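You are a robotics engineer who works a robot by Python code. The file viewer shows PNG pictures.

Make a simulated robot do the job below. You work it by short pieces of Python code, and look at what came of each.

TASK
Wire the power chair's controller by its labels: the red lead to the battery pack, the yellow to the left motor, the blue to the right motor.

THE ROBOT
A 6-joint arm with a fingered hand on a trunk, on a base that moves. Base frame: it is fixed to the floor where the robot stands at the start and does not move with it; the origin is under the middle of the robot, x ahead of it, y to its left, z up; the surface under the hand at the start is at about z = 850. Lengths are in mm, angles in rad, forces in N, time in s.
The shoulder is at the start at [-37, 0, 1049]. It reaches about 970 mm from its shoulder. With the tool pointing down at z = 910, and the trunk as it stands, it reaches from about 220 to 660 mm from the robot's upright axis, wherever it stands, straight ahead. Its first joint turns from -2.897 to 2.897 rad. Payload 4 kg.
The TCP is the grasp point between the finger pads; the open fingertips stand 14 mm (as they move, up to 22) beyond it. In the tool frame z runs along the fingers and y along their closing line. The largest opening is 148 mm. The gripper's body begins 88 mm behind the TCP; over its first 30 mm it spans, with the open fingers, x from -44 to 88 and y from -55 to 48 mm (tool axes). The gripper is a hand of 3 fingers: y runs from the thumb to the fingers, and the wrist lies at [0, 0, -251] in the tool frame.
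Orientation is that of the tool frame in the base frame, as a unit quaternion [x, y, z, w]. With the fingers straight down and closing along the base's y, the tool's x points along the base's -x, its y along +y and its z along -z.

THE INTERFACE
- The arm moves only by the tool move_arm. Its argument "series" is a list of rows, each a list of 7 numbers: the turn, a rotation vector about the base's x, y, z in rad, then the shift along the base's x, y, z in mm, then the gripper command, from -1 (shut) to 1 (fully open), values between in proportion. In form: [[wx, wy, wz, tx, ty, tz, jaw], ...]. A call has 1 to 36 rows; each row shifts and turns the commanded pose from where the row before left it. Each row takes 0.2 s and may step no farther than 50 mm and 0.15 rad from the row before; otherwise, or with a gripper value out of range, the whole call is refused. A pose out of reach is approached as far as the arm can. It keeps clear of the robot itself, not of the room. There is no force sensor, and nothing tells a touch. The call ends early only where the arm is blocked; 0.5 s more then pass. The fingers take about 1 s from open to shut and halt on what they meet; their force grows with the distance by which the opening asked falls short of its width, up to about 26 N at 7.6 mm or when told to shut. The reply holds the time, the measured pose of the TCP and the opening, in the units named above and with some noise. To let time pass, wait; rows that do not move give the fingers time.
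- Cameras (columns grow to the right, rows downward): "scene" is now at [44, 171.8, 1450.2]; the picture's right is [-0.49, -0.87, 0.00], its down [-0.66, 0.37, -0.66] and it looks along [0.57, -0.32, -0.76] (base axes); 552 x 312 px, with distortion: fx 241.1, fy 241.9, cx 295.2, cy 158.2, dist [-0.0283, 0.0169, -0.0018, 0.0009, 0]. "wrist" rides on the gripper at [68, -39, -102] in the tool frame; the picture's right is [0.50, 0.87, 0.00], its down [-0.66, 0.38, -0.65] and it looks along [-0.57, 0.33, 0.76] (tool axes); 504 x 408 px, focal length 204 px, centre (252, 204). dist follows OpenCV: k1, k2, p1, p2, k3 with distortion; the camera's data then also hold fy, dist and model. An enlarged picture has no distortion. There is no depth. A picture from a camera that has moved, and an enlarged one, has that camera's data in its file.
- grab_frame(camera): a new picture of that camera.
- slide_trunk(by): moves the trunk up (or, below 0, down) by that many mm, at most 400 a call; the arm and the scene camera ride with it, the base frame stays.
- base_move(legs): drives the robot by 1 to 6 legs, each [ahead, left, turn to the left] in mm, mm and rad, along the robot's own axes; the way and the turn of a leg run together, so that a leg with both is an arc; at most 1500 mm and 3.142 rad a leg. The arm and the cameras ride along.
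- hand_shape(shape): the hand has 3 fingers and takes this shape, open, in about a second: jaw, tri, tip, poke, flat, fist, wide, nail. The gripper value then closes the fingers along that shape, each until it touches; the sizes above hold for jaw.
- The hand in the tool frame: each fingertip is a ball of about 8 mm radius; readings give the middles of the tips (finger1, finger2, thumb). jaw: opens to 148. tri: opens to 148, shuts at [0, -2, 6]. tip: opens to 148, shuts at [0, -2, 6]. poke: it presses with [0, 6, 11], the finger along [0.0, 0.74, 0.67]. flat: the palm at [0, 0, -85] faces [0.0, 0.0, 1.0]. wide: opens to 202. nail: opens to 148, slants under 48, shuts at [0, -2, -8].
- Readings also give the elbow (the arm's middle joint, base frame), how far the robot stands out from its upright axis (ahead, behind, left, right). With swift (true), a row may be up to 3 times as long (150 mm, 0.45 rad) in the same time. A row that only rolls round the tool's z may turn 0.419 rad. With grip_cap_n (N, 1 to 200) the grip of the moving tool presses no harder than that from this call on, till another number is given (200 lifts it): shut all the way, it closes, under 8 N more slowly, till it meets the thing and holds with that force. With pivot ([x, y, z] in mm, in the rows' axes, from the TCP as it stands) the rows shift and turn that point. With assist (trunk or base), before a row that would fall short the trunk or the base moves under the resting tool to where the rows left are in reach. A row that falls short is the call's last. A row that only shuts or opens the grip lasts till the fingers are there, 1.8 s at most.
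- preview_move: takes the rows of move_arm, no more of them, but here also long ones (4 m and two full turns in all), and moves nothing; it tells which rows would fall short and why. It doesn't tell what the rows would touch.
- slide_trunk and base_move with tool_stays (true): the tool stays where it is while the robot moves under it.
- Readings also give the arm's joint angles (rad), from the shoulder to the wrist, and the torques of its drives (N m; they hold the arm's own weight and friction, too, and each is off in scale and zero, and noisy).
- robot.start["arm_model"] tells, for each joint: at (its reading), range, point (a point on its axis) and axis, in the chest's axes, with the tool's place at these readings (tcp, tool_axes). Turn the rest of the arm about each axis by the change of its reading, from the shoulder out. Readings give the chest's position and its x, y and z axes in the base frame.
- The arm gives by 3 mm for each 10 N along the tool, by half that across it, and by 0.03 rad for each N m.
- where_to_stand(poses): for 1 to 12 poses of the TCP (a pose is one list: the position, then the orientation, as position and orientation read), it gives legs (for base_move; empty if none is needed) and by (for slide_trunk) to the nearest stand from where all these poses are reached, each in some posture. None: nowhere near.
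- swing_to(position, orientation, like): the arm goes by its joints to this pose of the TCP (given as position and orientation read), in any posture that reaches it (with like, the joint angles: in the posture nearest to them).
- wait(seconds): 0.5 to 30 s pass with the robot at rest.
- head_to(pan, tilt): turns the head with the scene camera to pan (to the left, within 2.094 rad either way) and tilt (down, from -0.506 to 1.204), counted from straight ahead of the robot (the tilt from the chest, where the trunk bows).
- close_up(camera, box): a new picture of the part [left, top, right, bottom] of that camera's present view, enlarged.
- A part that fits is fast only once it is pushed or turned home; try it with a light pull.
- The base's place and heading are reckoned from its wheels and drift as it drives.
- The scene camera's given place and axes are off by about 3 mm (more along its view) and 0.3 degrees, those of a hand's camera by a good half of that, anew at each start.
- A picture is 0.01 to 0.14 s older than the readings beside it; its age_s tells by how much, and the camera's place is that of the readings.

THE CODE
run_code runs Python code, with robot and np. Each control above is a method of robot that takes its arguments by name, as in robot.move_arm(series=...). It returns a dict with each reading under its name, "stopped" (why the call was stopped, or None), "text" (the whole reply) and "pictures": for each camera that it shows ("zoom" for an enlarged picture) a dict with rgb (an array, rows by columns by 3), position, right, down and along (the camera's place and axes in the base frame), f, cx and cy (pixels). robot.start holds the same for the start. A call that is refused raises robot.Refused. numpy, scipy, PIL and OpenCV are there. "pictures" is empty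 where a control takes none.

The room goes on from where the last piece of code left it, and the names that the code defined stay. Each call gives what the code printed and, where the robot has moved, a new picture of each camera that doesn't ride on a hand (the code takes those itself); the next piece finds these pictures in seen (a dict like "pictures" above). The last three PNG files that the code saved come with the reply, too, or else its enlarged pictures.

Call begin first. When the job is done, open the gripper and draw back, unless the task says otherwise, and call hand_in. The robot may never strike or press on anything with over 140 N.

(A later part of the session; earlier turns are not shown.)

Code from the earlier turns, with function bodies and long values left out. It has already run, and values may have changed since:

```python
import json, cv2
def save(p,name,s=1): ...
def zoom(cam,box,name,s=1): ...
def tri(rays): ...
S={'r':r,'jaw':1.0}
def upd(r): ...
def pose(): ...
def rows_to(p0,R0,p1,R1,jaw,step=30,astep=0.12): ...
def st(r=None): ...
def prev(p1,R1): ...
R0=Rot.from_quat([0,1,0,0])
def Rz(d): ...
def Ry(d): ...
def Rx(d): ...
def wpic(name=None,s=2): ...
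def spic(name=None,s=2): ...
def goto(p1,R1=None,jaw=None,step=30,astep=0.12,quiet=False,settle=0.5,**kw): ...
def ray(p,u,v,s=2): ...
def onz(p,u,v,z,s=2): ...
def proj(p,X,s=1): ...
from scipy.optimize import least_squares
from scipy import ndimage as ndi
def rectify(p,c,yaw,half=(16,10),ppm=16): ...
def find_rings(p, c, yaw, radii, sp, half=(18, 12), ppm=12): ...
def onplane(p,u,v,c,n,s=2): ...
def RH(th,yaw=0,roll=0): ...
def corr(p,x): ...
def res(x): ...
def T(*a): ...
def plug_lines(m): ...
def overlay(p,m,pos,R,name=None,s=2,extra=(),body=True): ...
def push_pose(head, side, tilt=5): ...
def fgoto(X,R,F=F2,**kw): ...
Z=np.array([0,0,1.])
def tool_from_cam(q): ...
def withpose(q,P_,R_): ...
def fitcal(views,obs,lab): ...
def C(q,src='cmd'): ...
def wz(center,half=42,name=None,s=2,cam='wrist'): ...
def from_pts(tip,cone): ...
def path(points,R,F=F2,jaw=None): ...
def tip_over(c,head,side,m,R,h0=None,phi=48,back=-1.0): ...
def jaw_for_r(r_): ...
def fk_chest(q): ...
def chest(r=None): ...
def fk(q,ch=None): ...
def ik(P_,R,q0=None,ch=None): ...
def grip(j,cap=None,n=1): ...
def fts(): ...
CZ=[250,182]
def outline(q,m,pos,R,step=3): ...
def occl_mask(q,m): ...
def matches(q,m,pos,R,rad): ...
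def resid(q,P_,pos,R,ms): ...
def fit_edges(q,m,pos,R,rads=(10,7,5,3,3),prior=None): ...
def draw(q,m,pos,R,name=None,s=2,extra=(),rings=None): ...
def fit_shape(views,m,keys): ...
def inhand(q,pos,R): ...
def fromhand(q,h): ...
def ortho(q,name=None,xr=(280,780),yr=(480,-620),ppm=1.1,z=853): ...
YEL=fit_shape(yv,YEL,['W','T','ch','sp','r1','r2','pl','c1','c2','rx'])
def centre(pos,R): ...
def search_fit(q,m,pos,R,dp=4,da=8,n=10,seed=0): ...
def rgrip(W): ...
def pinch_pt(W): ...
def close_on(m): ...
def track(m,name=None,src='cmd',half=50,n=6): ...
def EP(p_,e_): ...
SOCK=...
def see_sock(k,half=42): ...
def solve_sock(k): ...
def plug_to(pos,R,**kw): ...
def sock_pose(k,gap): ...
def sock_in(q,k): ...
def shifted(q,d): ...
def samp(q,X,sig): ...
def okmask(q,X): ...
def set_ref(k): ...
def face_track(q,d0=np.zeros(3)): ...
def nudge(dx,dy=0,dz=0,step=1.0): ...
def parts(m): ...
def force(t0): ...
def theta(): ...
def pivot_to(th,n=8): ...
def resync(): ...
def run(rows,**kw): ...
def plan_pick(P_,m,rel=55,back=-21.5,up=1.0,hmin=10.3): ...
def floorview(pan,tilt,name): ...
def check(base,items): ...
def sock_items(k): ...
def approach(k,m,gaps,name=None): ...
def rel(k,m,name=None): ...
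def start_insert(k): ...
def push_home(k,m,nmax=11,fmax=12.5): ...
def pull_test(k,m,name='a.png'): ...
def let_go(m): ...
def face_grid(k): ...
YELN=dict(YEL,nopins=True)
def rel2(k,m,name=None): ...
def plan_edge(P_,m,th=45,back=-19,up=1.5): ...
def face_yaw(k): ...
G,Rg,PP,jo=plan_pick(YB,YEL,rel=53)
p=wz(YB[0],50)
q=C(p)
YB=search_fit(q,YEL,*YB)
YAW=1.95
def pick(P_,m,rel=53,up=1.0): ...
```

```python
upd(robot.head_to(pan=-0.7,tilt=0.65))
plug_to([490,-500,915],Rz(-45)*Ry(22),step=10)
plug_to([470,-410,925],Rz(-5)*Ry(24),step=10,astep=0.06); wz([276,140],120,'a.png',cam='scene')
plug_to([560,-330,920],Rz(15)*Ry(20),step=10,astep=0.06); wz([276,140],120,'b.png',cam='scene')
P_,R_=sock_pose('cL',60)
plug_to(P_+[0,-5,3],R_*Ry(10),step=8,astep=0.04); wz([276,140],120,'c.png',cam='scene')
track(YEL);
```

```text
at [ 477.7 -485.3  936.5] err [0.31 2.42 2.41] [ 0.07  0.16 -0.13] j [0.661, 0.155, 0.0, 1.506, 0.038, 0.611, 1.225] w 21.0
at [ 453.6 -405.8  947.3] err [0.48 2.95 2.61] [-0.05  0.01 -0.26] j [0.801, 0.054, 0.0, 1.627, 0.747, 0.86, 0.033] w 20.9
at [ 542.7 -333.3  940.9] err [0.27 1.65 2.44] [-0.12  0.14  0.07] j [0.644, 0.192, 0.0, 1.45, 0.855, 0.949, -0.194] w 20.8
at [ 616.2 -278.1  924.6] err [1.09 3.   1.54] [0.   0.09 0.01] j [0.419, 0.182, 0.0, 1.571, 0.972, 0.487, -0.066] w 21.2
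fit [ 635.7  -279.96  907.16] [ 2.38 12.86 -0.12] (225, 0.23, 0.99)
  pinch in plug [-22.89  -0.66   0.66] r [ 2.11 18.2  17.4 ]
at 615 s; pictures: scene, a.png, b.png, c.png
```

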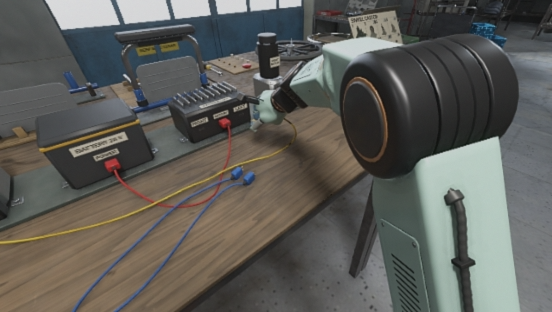

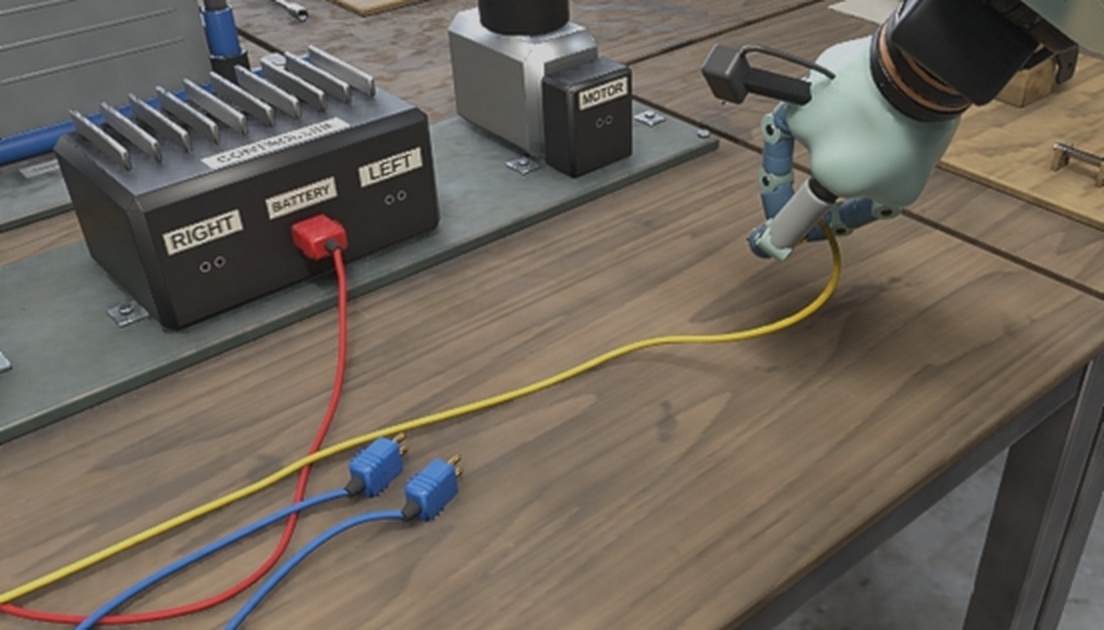

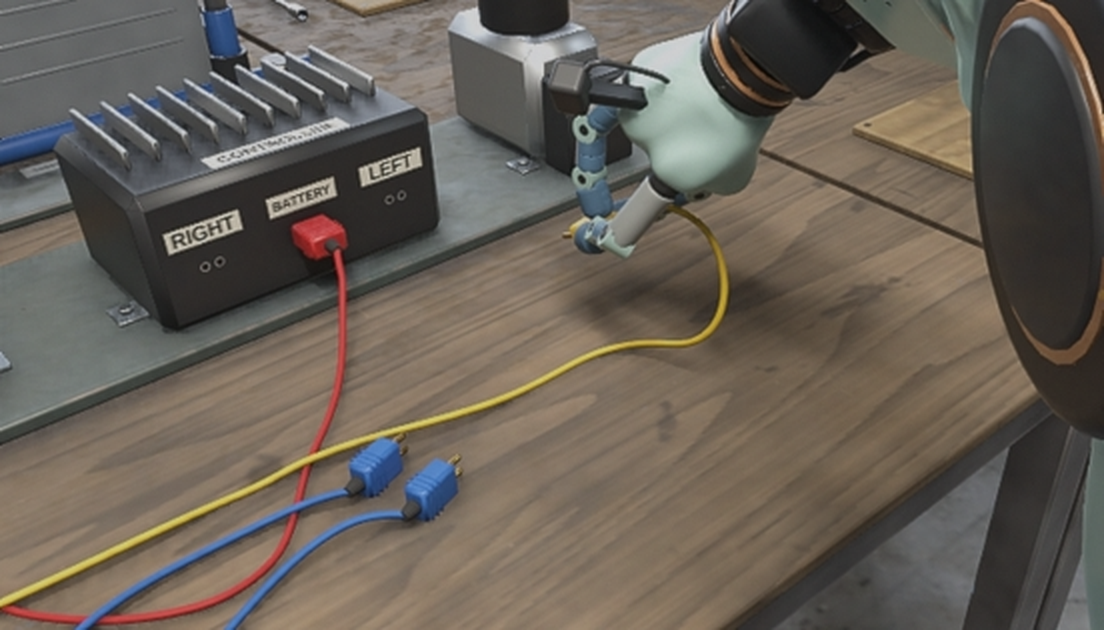

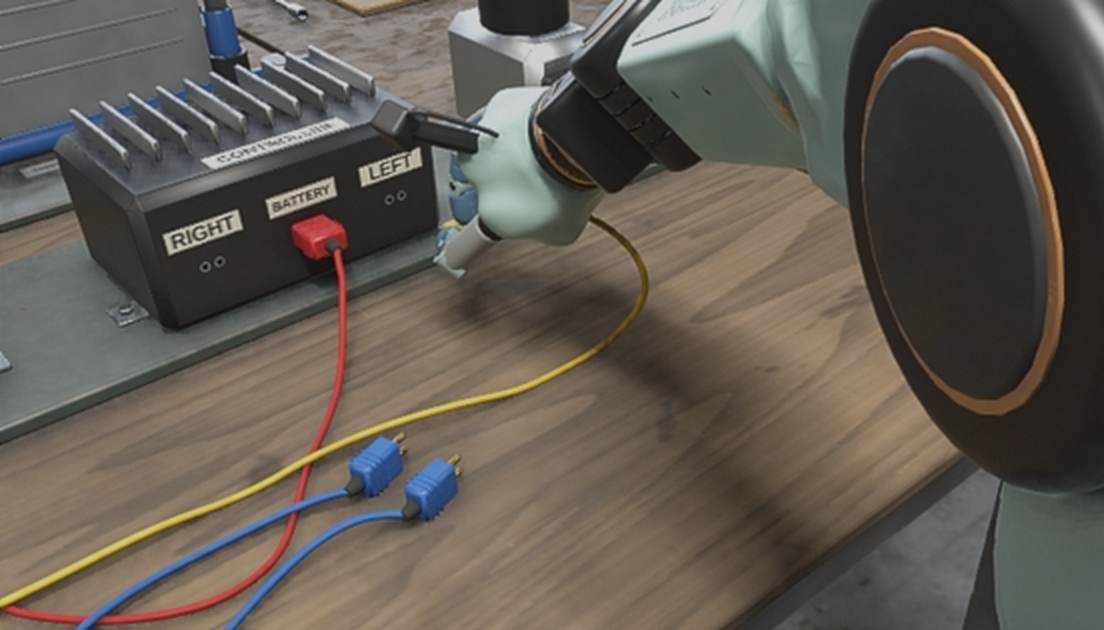

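```python
import inspect
S['depth']=-12
st()
print(approach('cL',YEL,[35],'a.png'))
```

```text
t 614.8 p [616.2, -278.1, 924.6] q [0.868, 0.244, 0.419, 0.106] w 21.2 j [0.419, 0.182, 0.0, 1.571, 0.972, 0.487, -0.066] base [-50.1, -99.2, 0.001] trunk [-7.0, 310.0]
at [ 639.1 -273.6  916.4] err [1.46 1.82 0.44] [-0.08  0.03 -0.05] j [0.4, 0.211, 0.0, 1.688, 1.803, 0.419, -0.867] w 17.8
fit [ 662.66 -274.62  904.24] [ 4.2   4.18 -6.84] (195, 0.15, 0.98)
  rings sc 0.85 r [2.86 2.86] plane [ 708.3  -274.84  903.64] sp 10.07 dz -0.0 byscale [ 707.3  -274.4   904.27]
  tip rel socket [-33.16   2.01  -0.58] ang [ 2.25  4.18 -6.84]
True
at 617 s; pictures: scene, a.png
```

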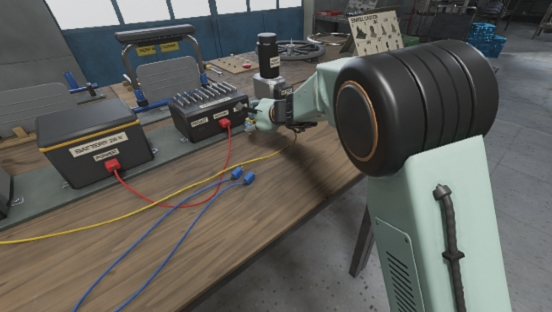

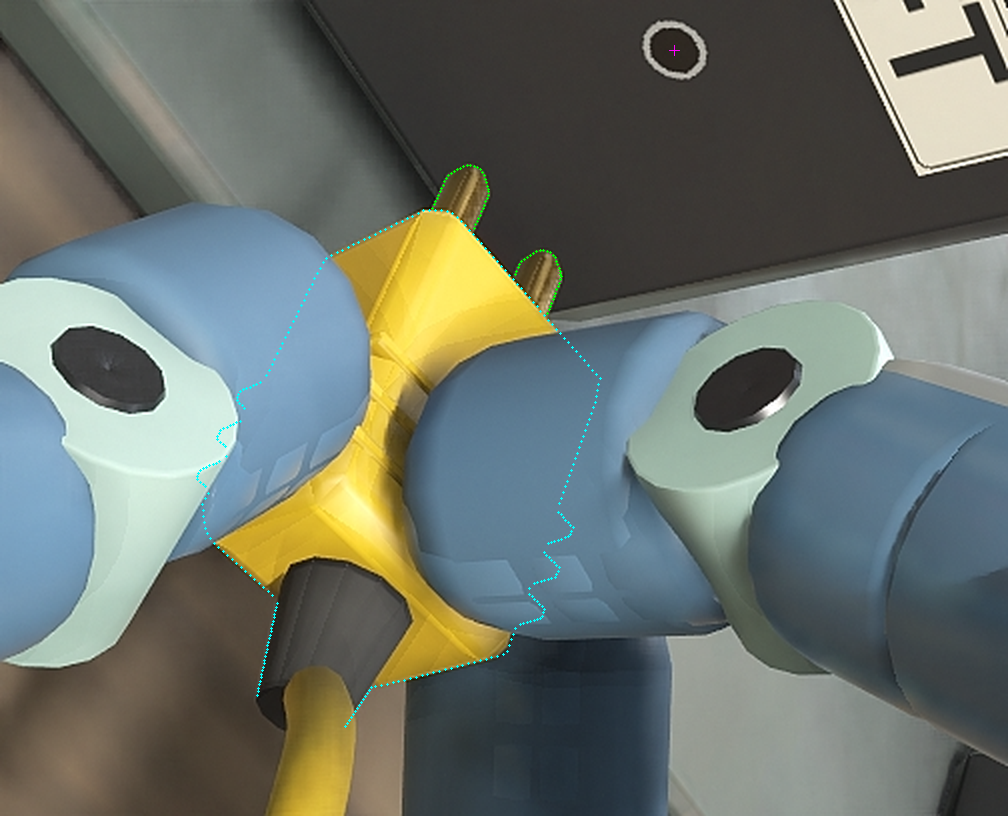

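```python
print(approach('cL',YEL,[20,10],'b.png') and approach('cL',YEL,[5.5],'c.png'))
st()
```

```text
at [ 649.4 -274.7  916.2] err [-0.15  1.81  2.02] [-0.    0.11 -0.15] j [0.4, 0.244, 0.0, 1.688, 2.004, 0.464, -0.934] w 15.6
fit [ 676.05 -275.36  905.86] [ 2.36 -2.23 -3.28] (201, 0.17, 0.97)
  rings sc 0.87 r [2.83 2.83] plane [ 707.29 -274.    904.33] sp 9.98 dz -0.0 byscale [ 707.55 -274.1   904.15]
  tip rel socket [-19.4   -0.16   2.08] ang [ 0.41 -2.23 -3.28]
at [ 660.6 -273.4  916. ] err [1.19 2.93 2.51] [-0.12 -0.06 -0.12] j [0.396, 0.269, 0.0, 1.62, 1.833, 0.443, -0.707] w 14.8
fit [ 685.82 -274.43  903.96] [ 2.28  0.25 -0.82] (198, 0.16, 0.96)
  rings sc 0.87 r [2.84 2.83] plane [ 707.55 -274.14  903.22] sp 10.02 dz -0.03 byscale [ 707.3  -274.03  903.42]
  tip rel socket [-9.61  0.45  0.59] ang [ 0.33  0.25 -0.82]
at [ 663.6 -275.   915.6] err [0.12 1.56 2.88] [-0.13  0.14  0.25] j [0.396, 0.281, 0.0, 1.602, 1.815, 0.445, -0.679] w 14.8
fit [ 689.87 -274.56  903.19] [ 2.24  0.3  -0.1 ] (194, 0.17, 0.96)
  rings sc 0.87 r [2.84 2.83] plane [ 707.43 -274.19  903.63] sp 10.03 dz -0.04 byscale [ 707.08 -274.04  903.92]
  tip rel socket [-5.39  0.21 -0.65] ang [ 0.29  0.3  -0.1 ]
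True
t 622.1 p [663.6, -275.0, 915.6] q [0.826, 0.151, 0.538, 0.072] w 14.8 j [0.396, 0.281, 0.0, 1.602, 1.815, 0.445, -0.679] base [-50.1, -99.2, 0.001] trunk [-7.0, 310.0]
at 622 s; pictures: scene, b.png, c.png
```

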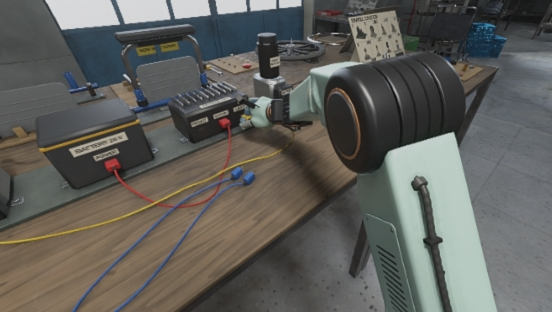

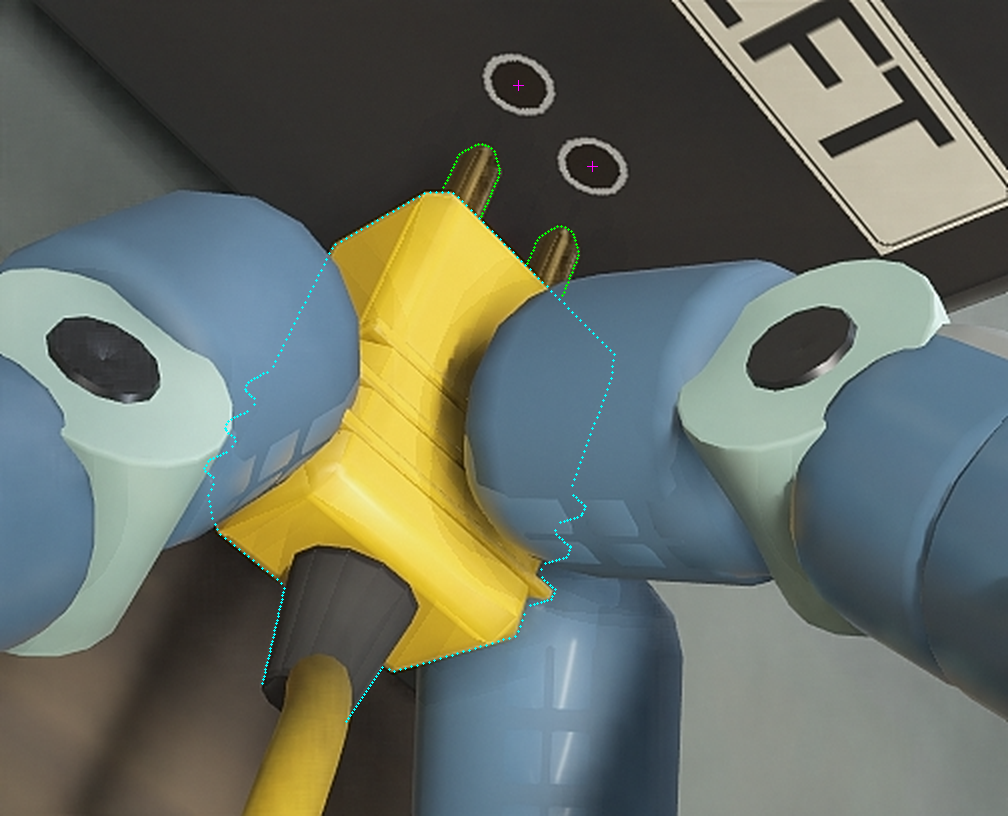

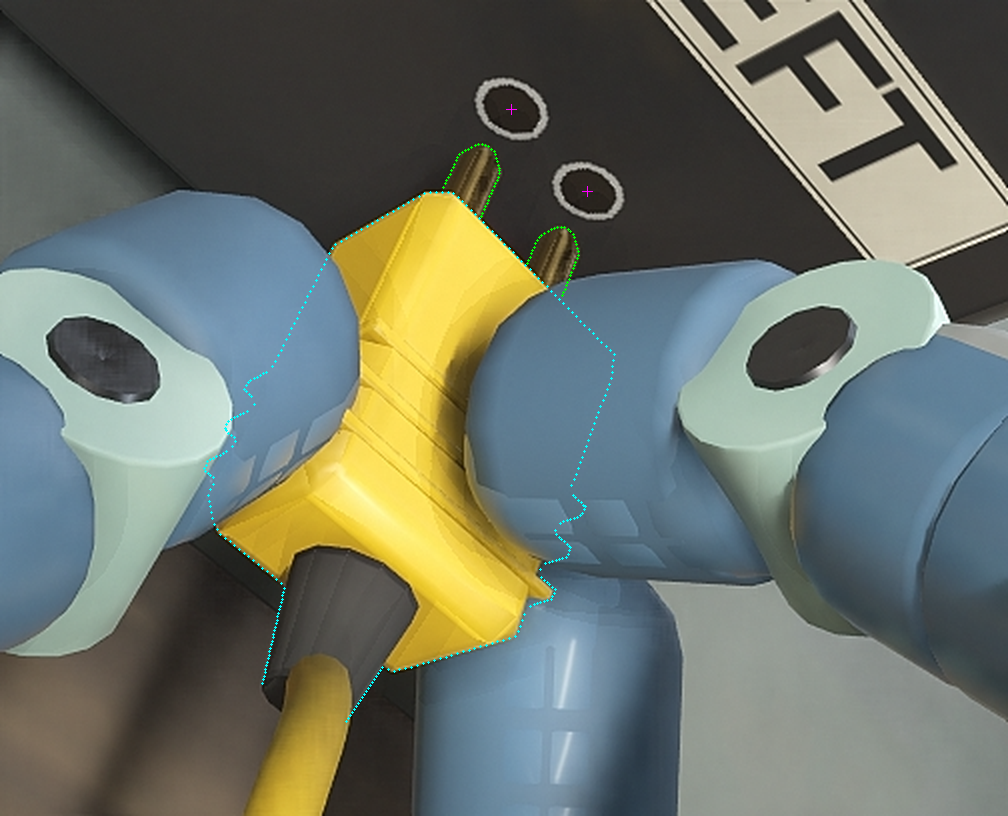

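```python
fts()
print({k:v for k,v in S['r'].items() if k not in('pictures','text')})
q=S['q']; pos,R=fromhand(q,S['hh'])
print(pos,R.as_euler('ZYX',degrees=True))
print(YEL)
```

```text
w 14.8 r [ 8.71 16.59 17.8 ] z [2.7 6.  7.1]
{'stopped': None, 'time_s': 622.1, 'position': [663.6, -275.0, 915.6], 'orientation': [0.826, 0.151, 0.538, 0.072], 'width': 14.8, 'shape': 'jaw', 'fingertips': [[7.2, 4.9, 2.7], [-10.3, 13.0, 6.0], [-0.2, -17.8, 7.1]], 'joint angles': [0.396, 0.281, 0.0, 1.602, 1.815, 0.445, -0.679], 'joint torques': [1.08, -13.51, -0.2, -4.49, 0.31, 0.26, 0.0], 'elbow': [147.8, -154.2, 1160.9], 'trunk travel left (down, up)': [-7.0, 310.0], 'robot x, y, heading': [-50.1, -99.2, 0.001], 'stands out': [731.0, 308.0, 365.0, 260.0], 'chest position': [-91.9, -99.7, 862.5], 'chest axes': [[0.97, 0.0008, -0.2431], [-0.0008, 1.0, 0.0], [0.2431, 0.0002, 0.97]], 'head pan, tilt': [-0.7, 0.648]}
[ 689.87 -274.56  903.19] [ 2.24  0.3  -0.1 ]
{'L': np.float64(29.97230931409255), 'W': 21.8, 'T': 15, 'ch': np.float64(1.910865972058844), 'sp': 10, 'r1': 1.87, 'r2': 1.87, 'pl': 11.85, 'ta': np.float64(0.8881750560958444), 'tb': np.float64(0.03289923779779691), 'tc': np.float64(0.5758601907090416), 'cl': 10, 'c1': 4.96, 'c2': 3.2, 'rx': -16.55, 'rd': np.float64(4.023955845942774), 'rt': np.float64(0.9000216359411376), 'ro': np.float64(0.2781120653005324), 'col': 'yellow'}
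at 622 s; pictures: none, as the robot has not moved
```

```python
print(S['jaw'], rgrip(21.8), jaw_for_r(rgrip(21.8)-3.4))
from scipy.spatial.transform import Rotation as Rot
Rt=Rot.from_quat(S['r']['orientation']); pt=np.array(S['r']['position'])
for f in S['r']['fingertips']:
    print(R.inv().apply(pt+Rt.apply(f)-pos))
wpic('a.png')
```

```text
-0.8181262093502278 18.12933025404157 -0.8181262093502278
[-20.45  -1.83  18.81]
[-23.06 -14.94   4.52]
[-22.29  17.48   4.22]
at 622 s; pictures: a.png
```

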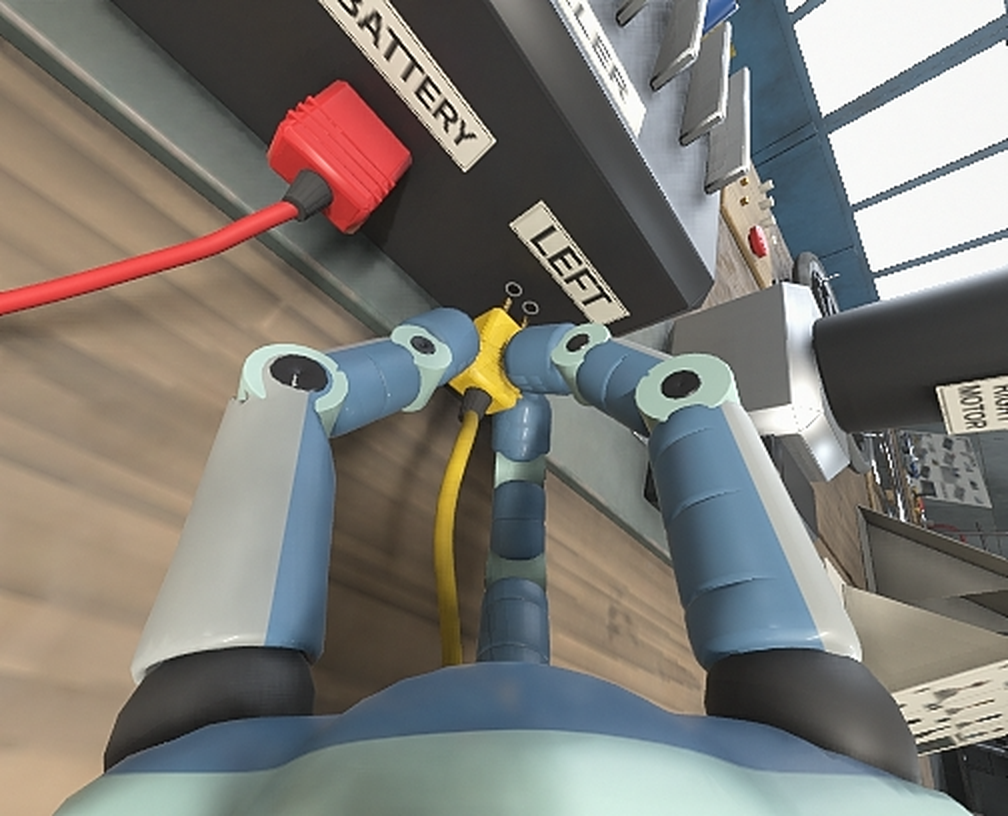

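```python
rel('cL',YEL); fts()
start_insert('cL'); rel2('cL',YEL,'a.png'); nudge(3); rel2('cL',YEL,'b.png'); nudge(2.5); rel2('cL',YELN,'c.png'); fts()
```

```text
fit [ 689.87 -274.56  903.2 ] [ 2.23  0.32 -0.18] (192, 0.16, 0.96)
  rings sc 0.87 r [2.83 2.83] plane [ 707.26 -274.12  903.78] sp 10.01 dz -0.03 byscale [ 707.09 -274.05  903.92]
  tip rel socket [-5.31  0.17 -0.72] ang [ 0.28  0.32 -0.18]
w 14.8 r [ 8.71 16.59 17.8 ] z [2.7 6.  7.1]
ref pts 3789
lag [ 0.01  0.21 -0.79] rms 0.03 | face [-13.86   0.21  -0.8 ] on axis -14.38 ang [ 0.2   0.17 -0.09] (190, 0.14, 0.97) F [0. 0. 0.]
lag [ 0.55 -0.1  -0.08] rms 0.06 | face [-10.19  -0.14  -0.08] on axis -10.31 ang [ 0.5  -0.54  0.2 ] (177, 0.26, 0.86) F [-0.49  0.23  0.09]
lag [-1.81  0.45  0.56] rms 0.04 | face [-10.45   0.43   0.76] on axis -9.69 ang [ 0.25 -0.13  0.47] (111, 0.14, 0.96) F [0.22 0.22 0.3 ]
w 13.6 r [ 6.59 16.59 17.8 ] z [2.1 6.  7.1]
at 626 s; pictures: scene, a.png, b.png, c.png
```

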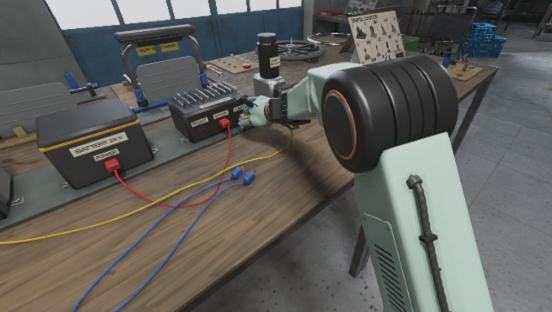

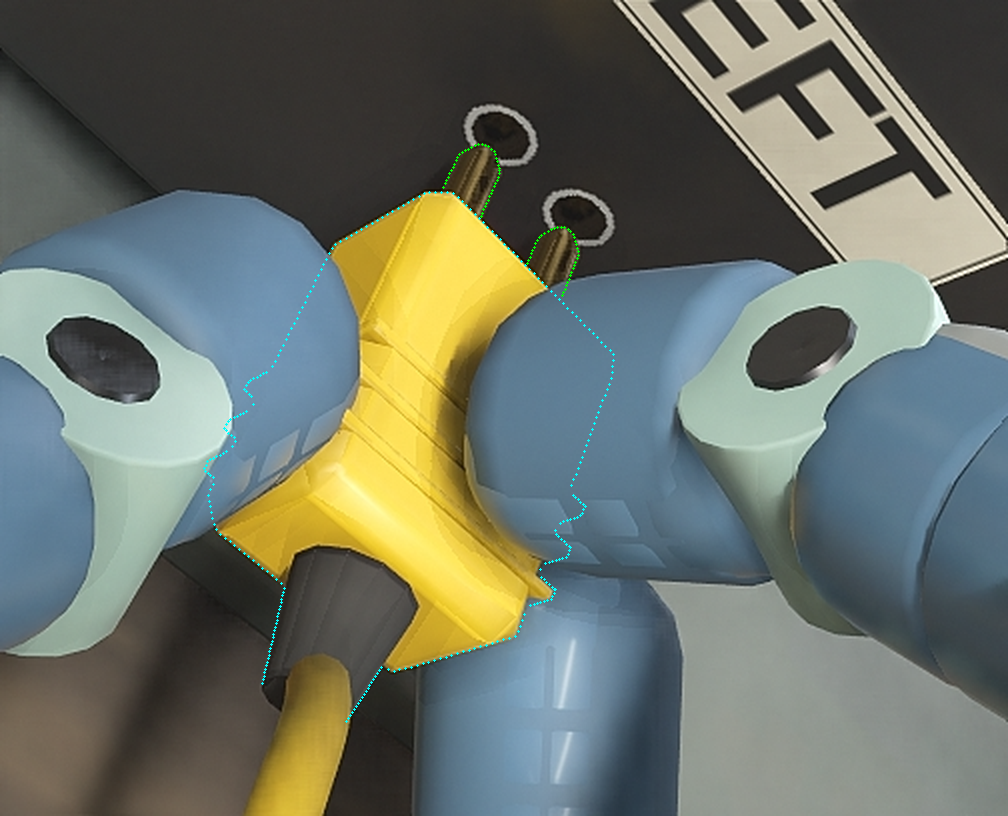

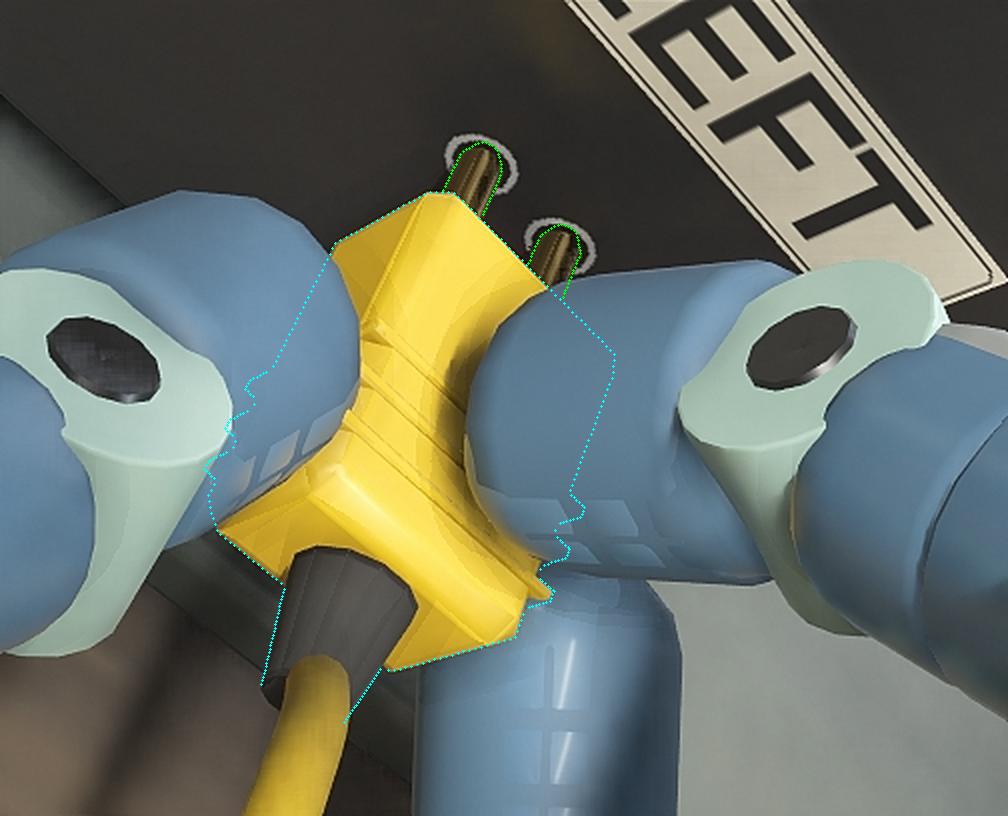

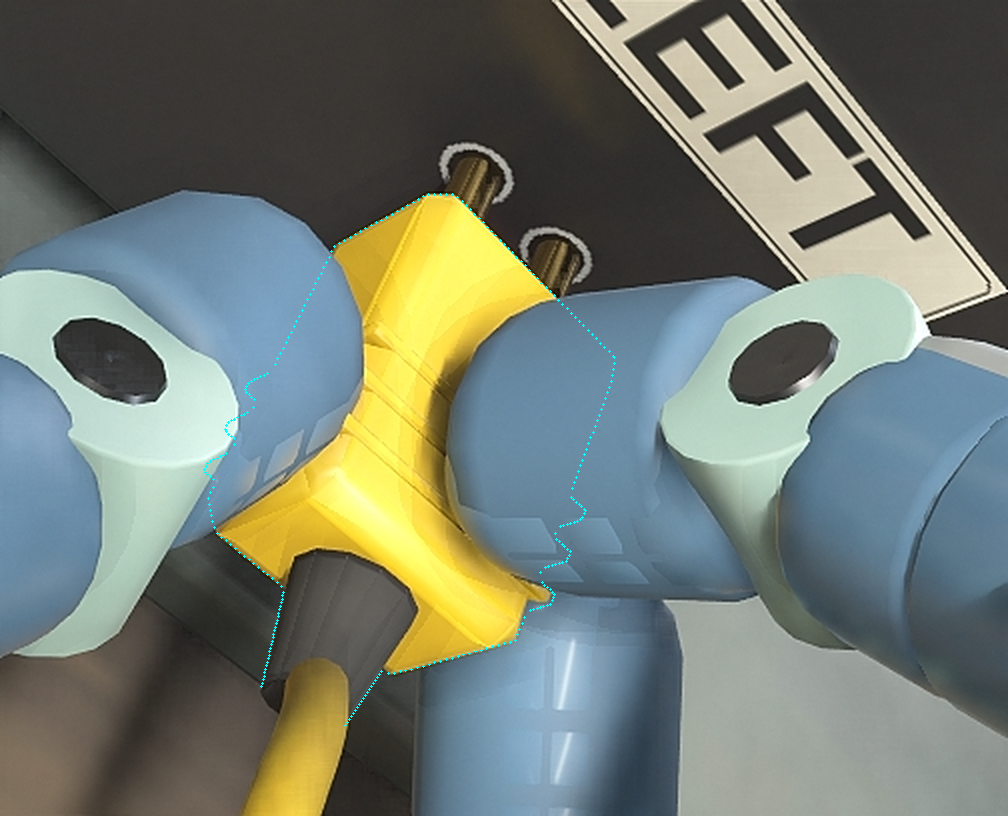

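```python
push_home('cL',YELN); fts()
```

```text
lag [-2.42 -0.01  0.24] rms 0.04 | face [-9.33  0.32  0.41] on axis -8.88 ang [ 0.68 -1.84  1.19] (124, 0.18, 0.98) F [ 2.45 -0.23 -0.14]
lag [-2.06 -0.04  0.41] rms 0.04 | face [-7.05  0.25  0.24] on axis -6.76 ang [ 0.56 -1.67  1.11] (127, 0.18, 0.97) F [1.89 0.39 0.31]
lag [-1.65 -0.16  0.63] rms 0.15 | face [-7.14  0.66  0.76] on axis -6.31 ang [ 0.61 -1.34  1.36] (126, 0.19, 0.94) F [ 1.78 -0.15  0.13]
lag [-1.79 -0.24 -0.16] rms 0.22 | face [-6.27  0.43  0.3 ] on axis -5.87 ang [ 0.31 -1.64  1.28] (128, 0.18, 0.98) F [1.55 0.29 0.42]
lag [-1.81 -0.2  -0.18] rms 0.08 | face [-5.85  0.16  0.29] on axis -5.57 ang [ 0.3  -0.76  0.82] (126, 0.2, 0.96) F [ 1.1  -0.19  0.67]
lag [-0.9  -0.36 -0.  ] rms 0.45 | face [-5.2   0.37  0.07] on axis -5.00 ang [ 0.67 -0.83  0.73] (136, 0.21, 0.98) F [ 1.84  0.57 -0.01]
code50:20: RuntimeWarning: Mean of empty slice.
  a=samp(q0,X,sig); a=(a-a.mean())/a.std(); samp(q,X[:2],sig)
numpy/_core/_methods.py:144: RuntimeWarning: invalid value encountered in divide
  ret = ret.dtype.type(ret / rcount)
numpy/_core/_methods.py:222: RuntimeWarning: Degrees of freedom <= 0 for slice
  ret = _var(a, axis=axis, dtype=dtype, out=out, ddof=ddof,
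numpy/_core/_methods.py:180: RuntimeWarning: invalid value encountered in divide
  arrmean = um.true_divide(arrmean, div, out=arrmean,
numpy/_core/_methods.py:214: RuntimeWarning: invalid value encountered in divide
  ret = ret.dtype.type(ret / rcount)
code50:22: RuntimeWarning: Mean of empty slice.
  b=samp(shifted(q,x),X,sig); return np.r_[(b-b.mean())/b.std()-a,x*0.3]
lag [ 0. -0.  0.] rms 0.0 | face [-4.71  0.59 -0.19] on axis -4.62 ang [ 0.25 -0.43  0.71] (138, 0.19, 0.99) F [ 1.82  0.47 -0.03]
code50:20: RuntimeWarning: invalid value encountered in divide
  a=samp(q0,X,sig); a=(a-a.mean())/a.std(); samp(q,X[:2],sig)
code50:22: RuntimeWarning: invalid value encountered in divide
  b=samp(shifted(q,x),X,sig); return np.r_[(b-b.mean())/b.std()-a,x*0.3]
Traceback (most recent call last):
  File "code92", line 1, in <module>
    push_home('cL',YELN); fts()
    ~~~~~~~~~^^^^^^^^^^^
  File "code66", line 4, in push_home
    nudge(2); f_,F=rel2(k,m,'a.png' if i<3 else 'b.png')
                   ~~~~^^^^^^^^^^^^^^^^^^^^^^^^^^^^^^^^^
  File "code73", line 4, in rel2
    best=min([face_track(q,d0) for d0 in (S['d'],lag)],key=lambda t:t[1]); d,e_,n=best; S['d']=d; q=shifted(q,d)
              ~~~~~~~~~~^^^^^^
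  File "code50", line 23, in face_track
    f=least_squares(rs,d,diff_step=None,loss='soft_l1',f_scale=0.3,jac='2-point',x_scale=1.0); d=f.x
ValueError: Residuals are not finite in the initial point.
at 637 s; pictures: scene, a.png, b.png
```

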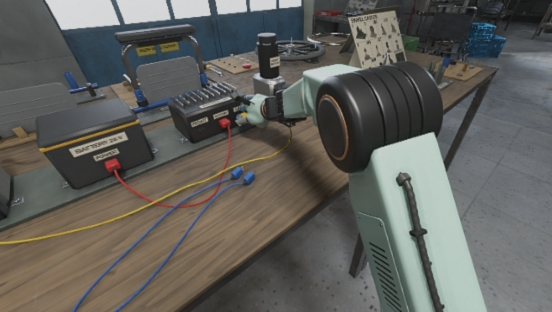

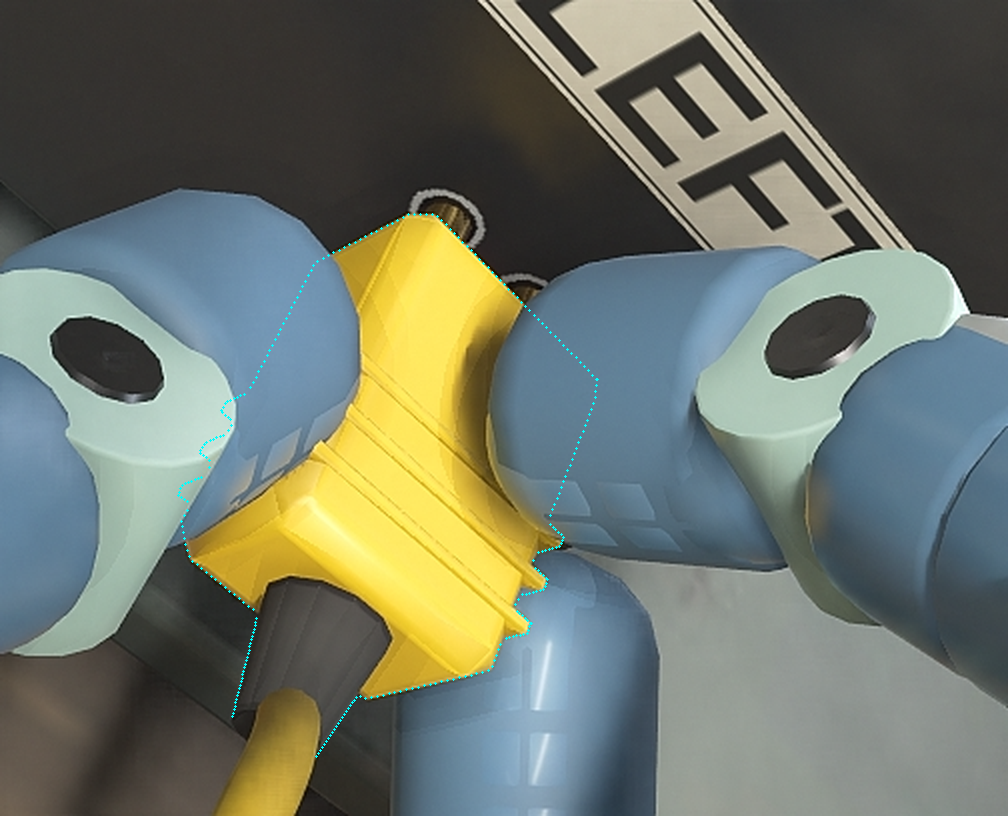

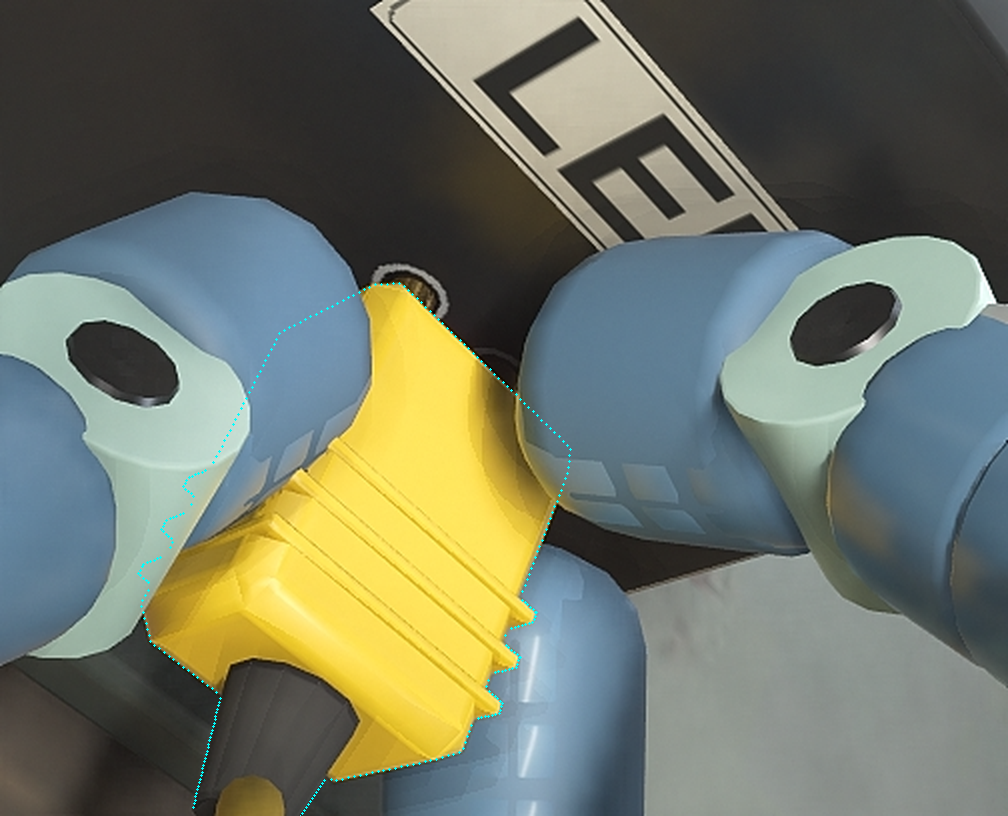

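```python
fts(); st()
def tips_in(pos,R):
    Rt=Rot.from_quat(S['r']['orientation']); pt=np.array(S['r']['position'])
    return np.array([R.inv().apply(pt+Rt.apply(f)-pos) for f in S['r']['fingertips']])
Rs=Rz(YAW); c=SOCK['cL']['c']
print(tips_in(c,Rs))
wz((256,178),70,'a.png')
```

```text
w 11.6 r [12.37 16.07 17.4 ] z [5.9 7.3 6.6]
t 636.8 p [689.1, -275.0, 915.8] q [0.826, 0.151, 0.538, 0.072] w 11.6 j [0.377, 0.337, 0.0, 1.503, 1.735, 0.421, -0.585] base [-50.1, -99.2, 0.001] trunk [-7.0, 310.0]
[[ -7.8   -2.71  20.63]
 [-14.61 -14.16   1.74]
 [-14.52  16.4    4.59]]
at 637 s; pictures: a.png
```

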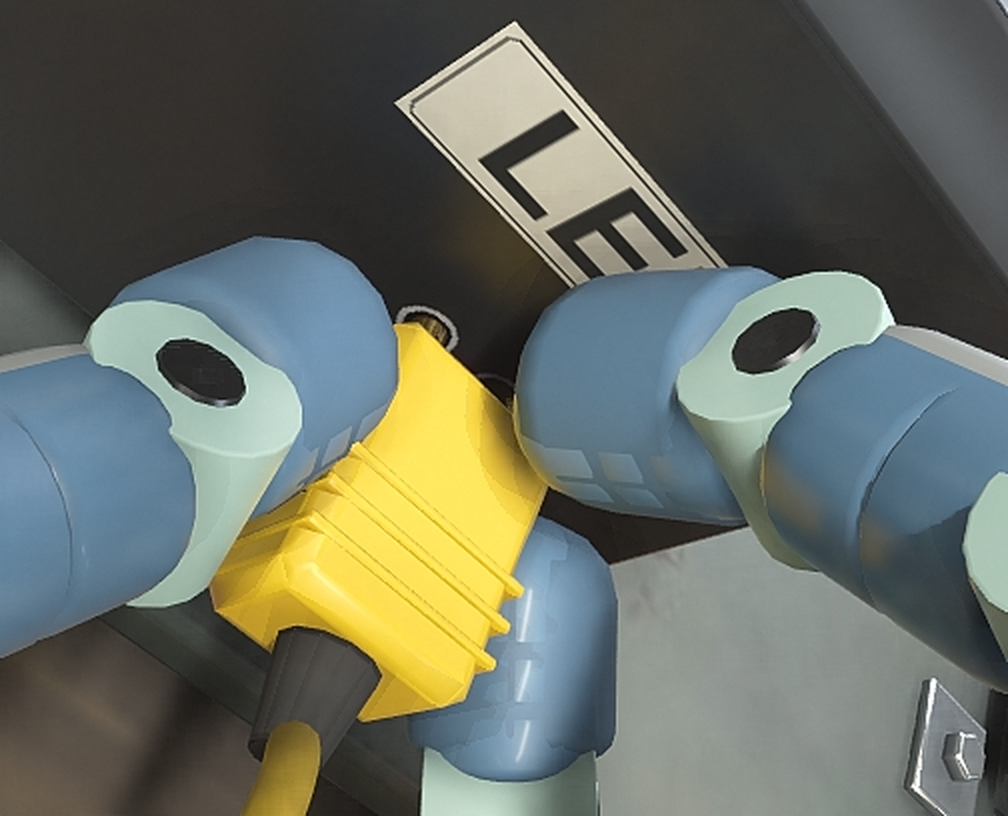

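```python
j=jaw_for_r(rgrip(21.8)+4.5); S['jaw']=j; b=Rz(YAW).apply([-3,0,-0.3])
rows=[[0,0,0,*map(float,Rz(YAW).apply([-0.5,0,0])),j]]*2+[[0,0,0,*map(float,b),j]]*4
run(rows); S['cp']=S['cp']+4*b+Rz(YAW).apply([-1,0,0]); upd(robot.wait(seconds=0.5)); fts()
print(tips_in(c,Rs))
q=C(wz((256,178),60)); pos,R,inf=fit_edges(q,YELN,c+Rs.apply([-4.6,0,0]),Rs,rads=(14,10,7,5,3,3)); print(Rs.inv().apply(pos-c),(Rs.inv()*R).as_euler('ZYX',degrees=True),inf)
print(tips_in(pos,R))
draw(q,YELN,pos,R,'a.png')
```

```text
w 30.1 r [24.27 22.78 23.2 ] z [6.1 6.5 6.4]
[[-14.17  -3.43  30.48]
 [-29.79 -14.72  -5.52]
 [-26.84  23.99   2.44]]
[-6.27  0.65  0.11] [-0.18 -1.16  0.75] (203, 0.16, 0.98)
[[ -7.27  -3.71  30.57]
 [-23.57 -15.51  -4.96]
 [-20.6   23.31   2.44]]
at 640 s; pictures: scene, a.png
```

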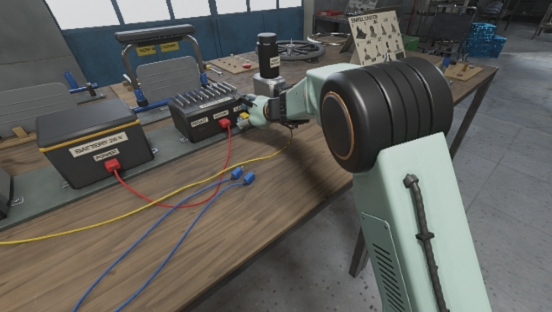

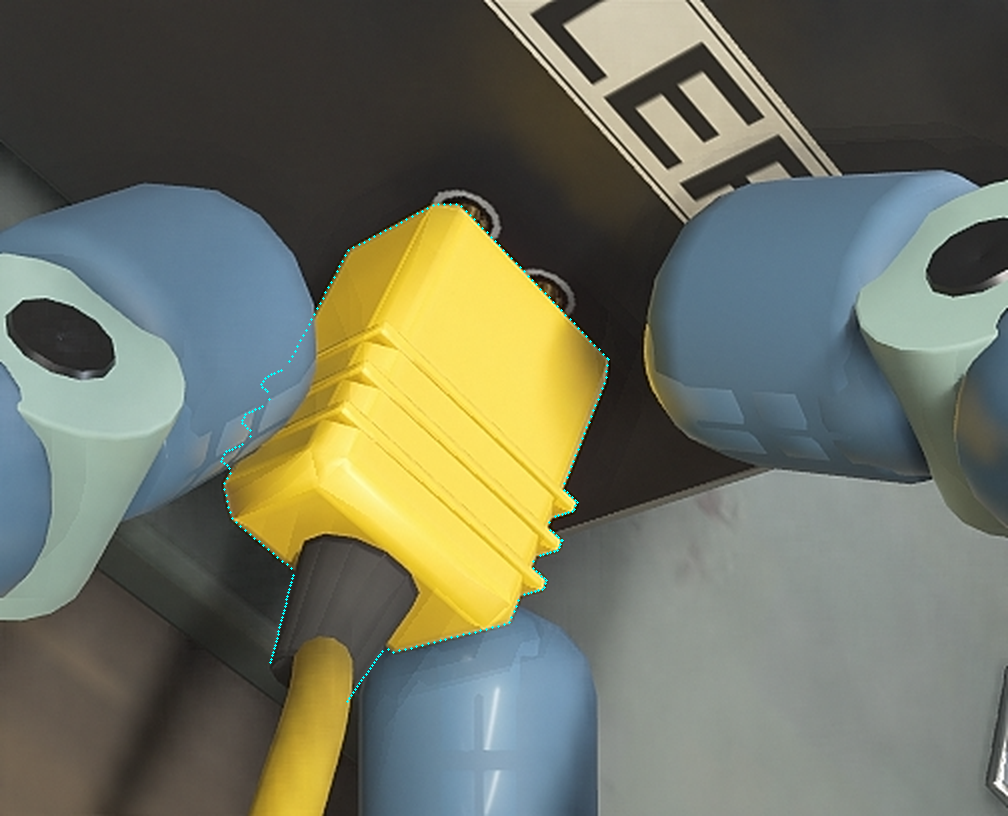

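```python
print((S['cR']*RH(0,0).inv()).as_euler('ZXY',degrees=True))
Rg=RH(61,YAW); PP=pinch_pt(21.8)
G=pos+Rs.apply([-22,0,0.3])
fgoto(G,Rg,PP,step=2,astep=0.04)
q=C(wz((256,178),60)); pos,R,inf=fit_edges(q,YELN,pos,R,rads=(14,10,7,5,3,3)); print(Rs.inv().apply(pos-c),(Rs.inv()*R).as_euler('ZYX',degrees=True),inf)
print(tips_in(pos,R)); fts()
draw(q,YELN,pos,R,'a.png')
```

```text
[ -2.48  11.08 -65.42]
at [ 680.1 -273.4  917.2] err [1.54 1.05 2.42] [ 0.12  0.05 -0.23] j [0.372, 0.311, 0.0, 1.484, 1.426, 0.389, -0.48] w 30.1
[-5.63  0.79  0.28] [-0.25 -1.24  0.56] (204, 0.16, 0.98)
[[ -3.7    0.61  31.47]
 [-21.57 -18.65   0.21]
 [-21.45  20.98   0.35]]
w 30.1 r [24.27 22.78 23.2 ] z [6.1 6.5 6.4]
at 642 s; pictures: scene, a.png
```

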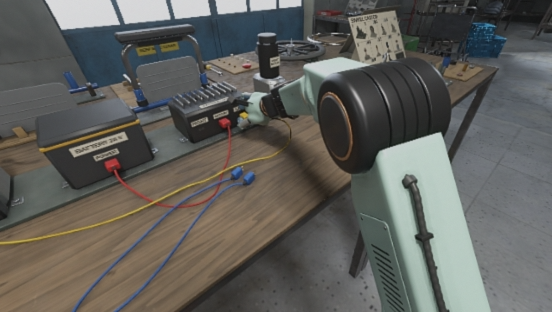

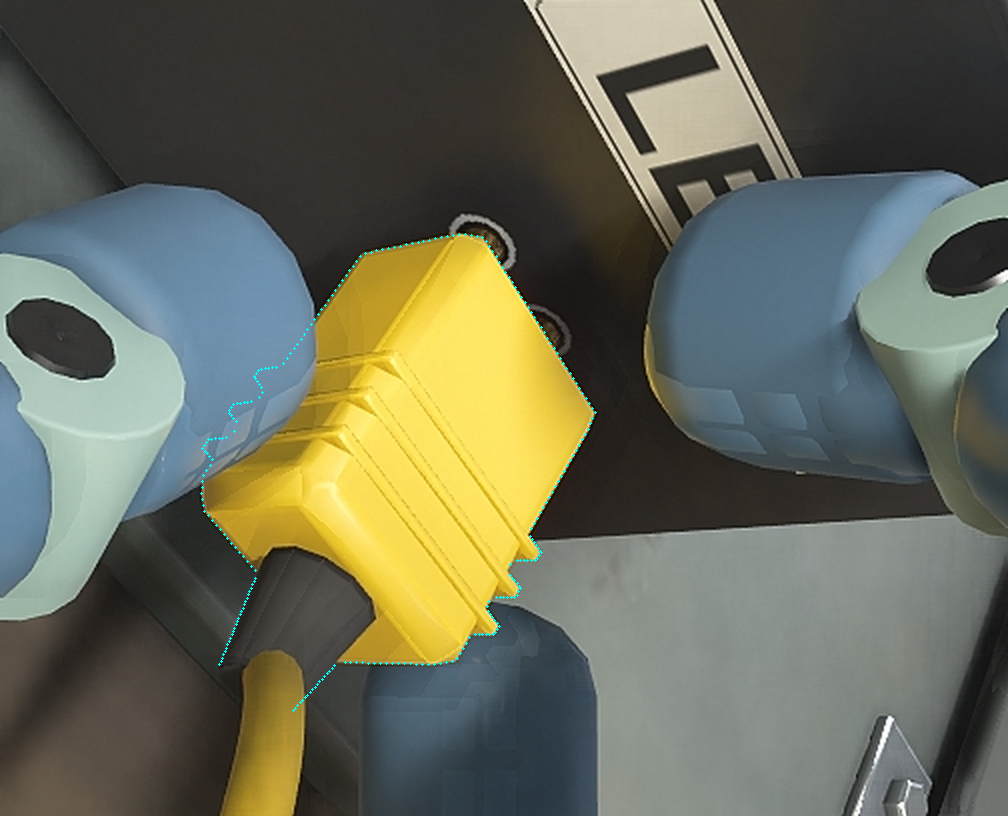

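```python
nudge(-2,-0.3,-0.3)
close_on(YEL); grip(jaw_for_r(rgrip(21.8)-3.4),22)
q=C(wz((256,178),56)); pos,R,inf=fit_edges(q,YELN,pos,R,rads=(14,10,7,5,3,3)); print(Rs.inv().apply(pos-c),(Rs.inv()*R).as_euler('ZYX',degrees=True),inf)
print(tips_in(pos,R)); S['hh']=inhand(q,pos,R)
draw(q,YELN,pos,R,'a.png')
```

```text
w 24.2 r [13.77 19.17 20.3 ] z [4.7 4.5 5.8] [677.8, -272.9, 916.5]
w 21.6 r [ 4.72 18.56 17.71] z [-0.5  5.2  5.1] [677.5, -272.9, 916.4]
w 20.3 r [ 3.9  18.56 16.71] z [-0.7  5.2  5. ] [677.4, -272.6, 916.8]
[-7.44  0.92  3.62] [-3.14 -8.53 -5.09] (87, 0.24, 0.74)
[[-18.98  -0.51  16.14]
 [-20.18 -16.82   2.  ]
 [-22.95  14.26   3.96]]
at 647 s; pictures: scene, a.png
```

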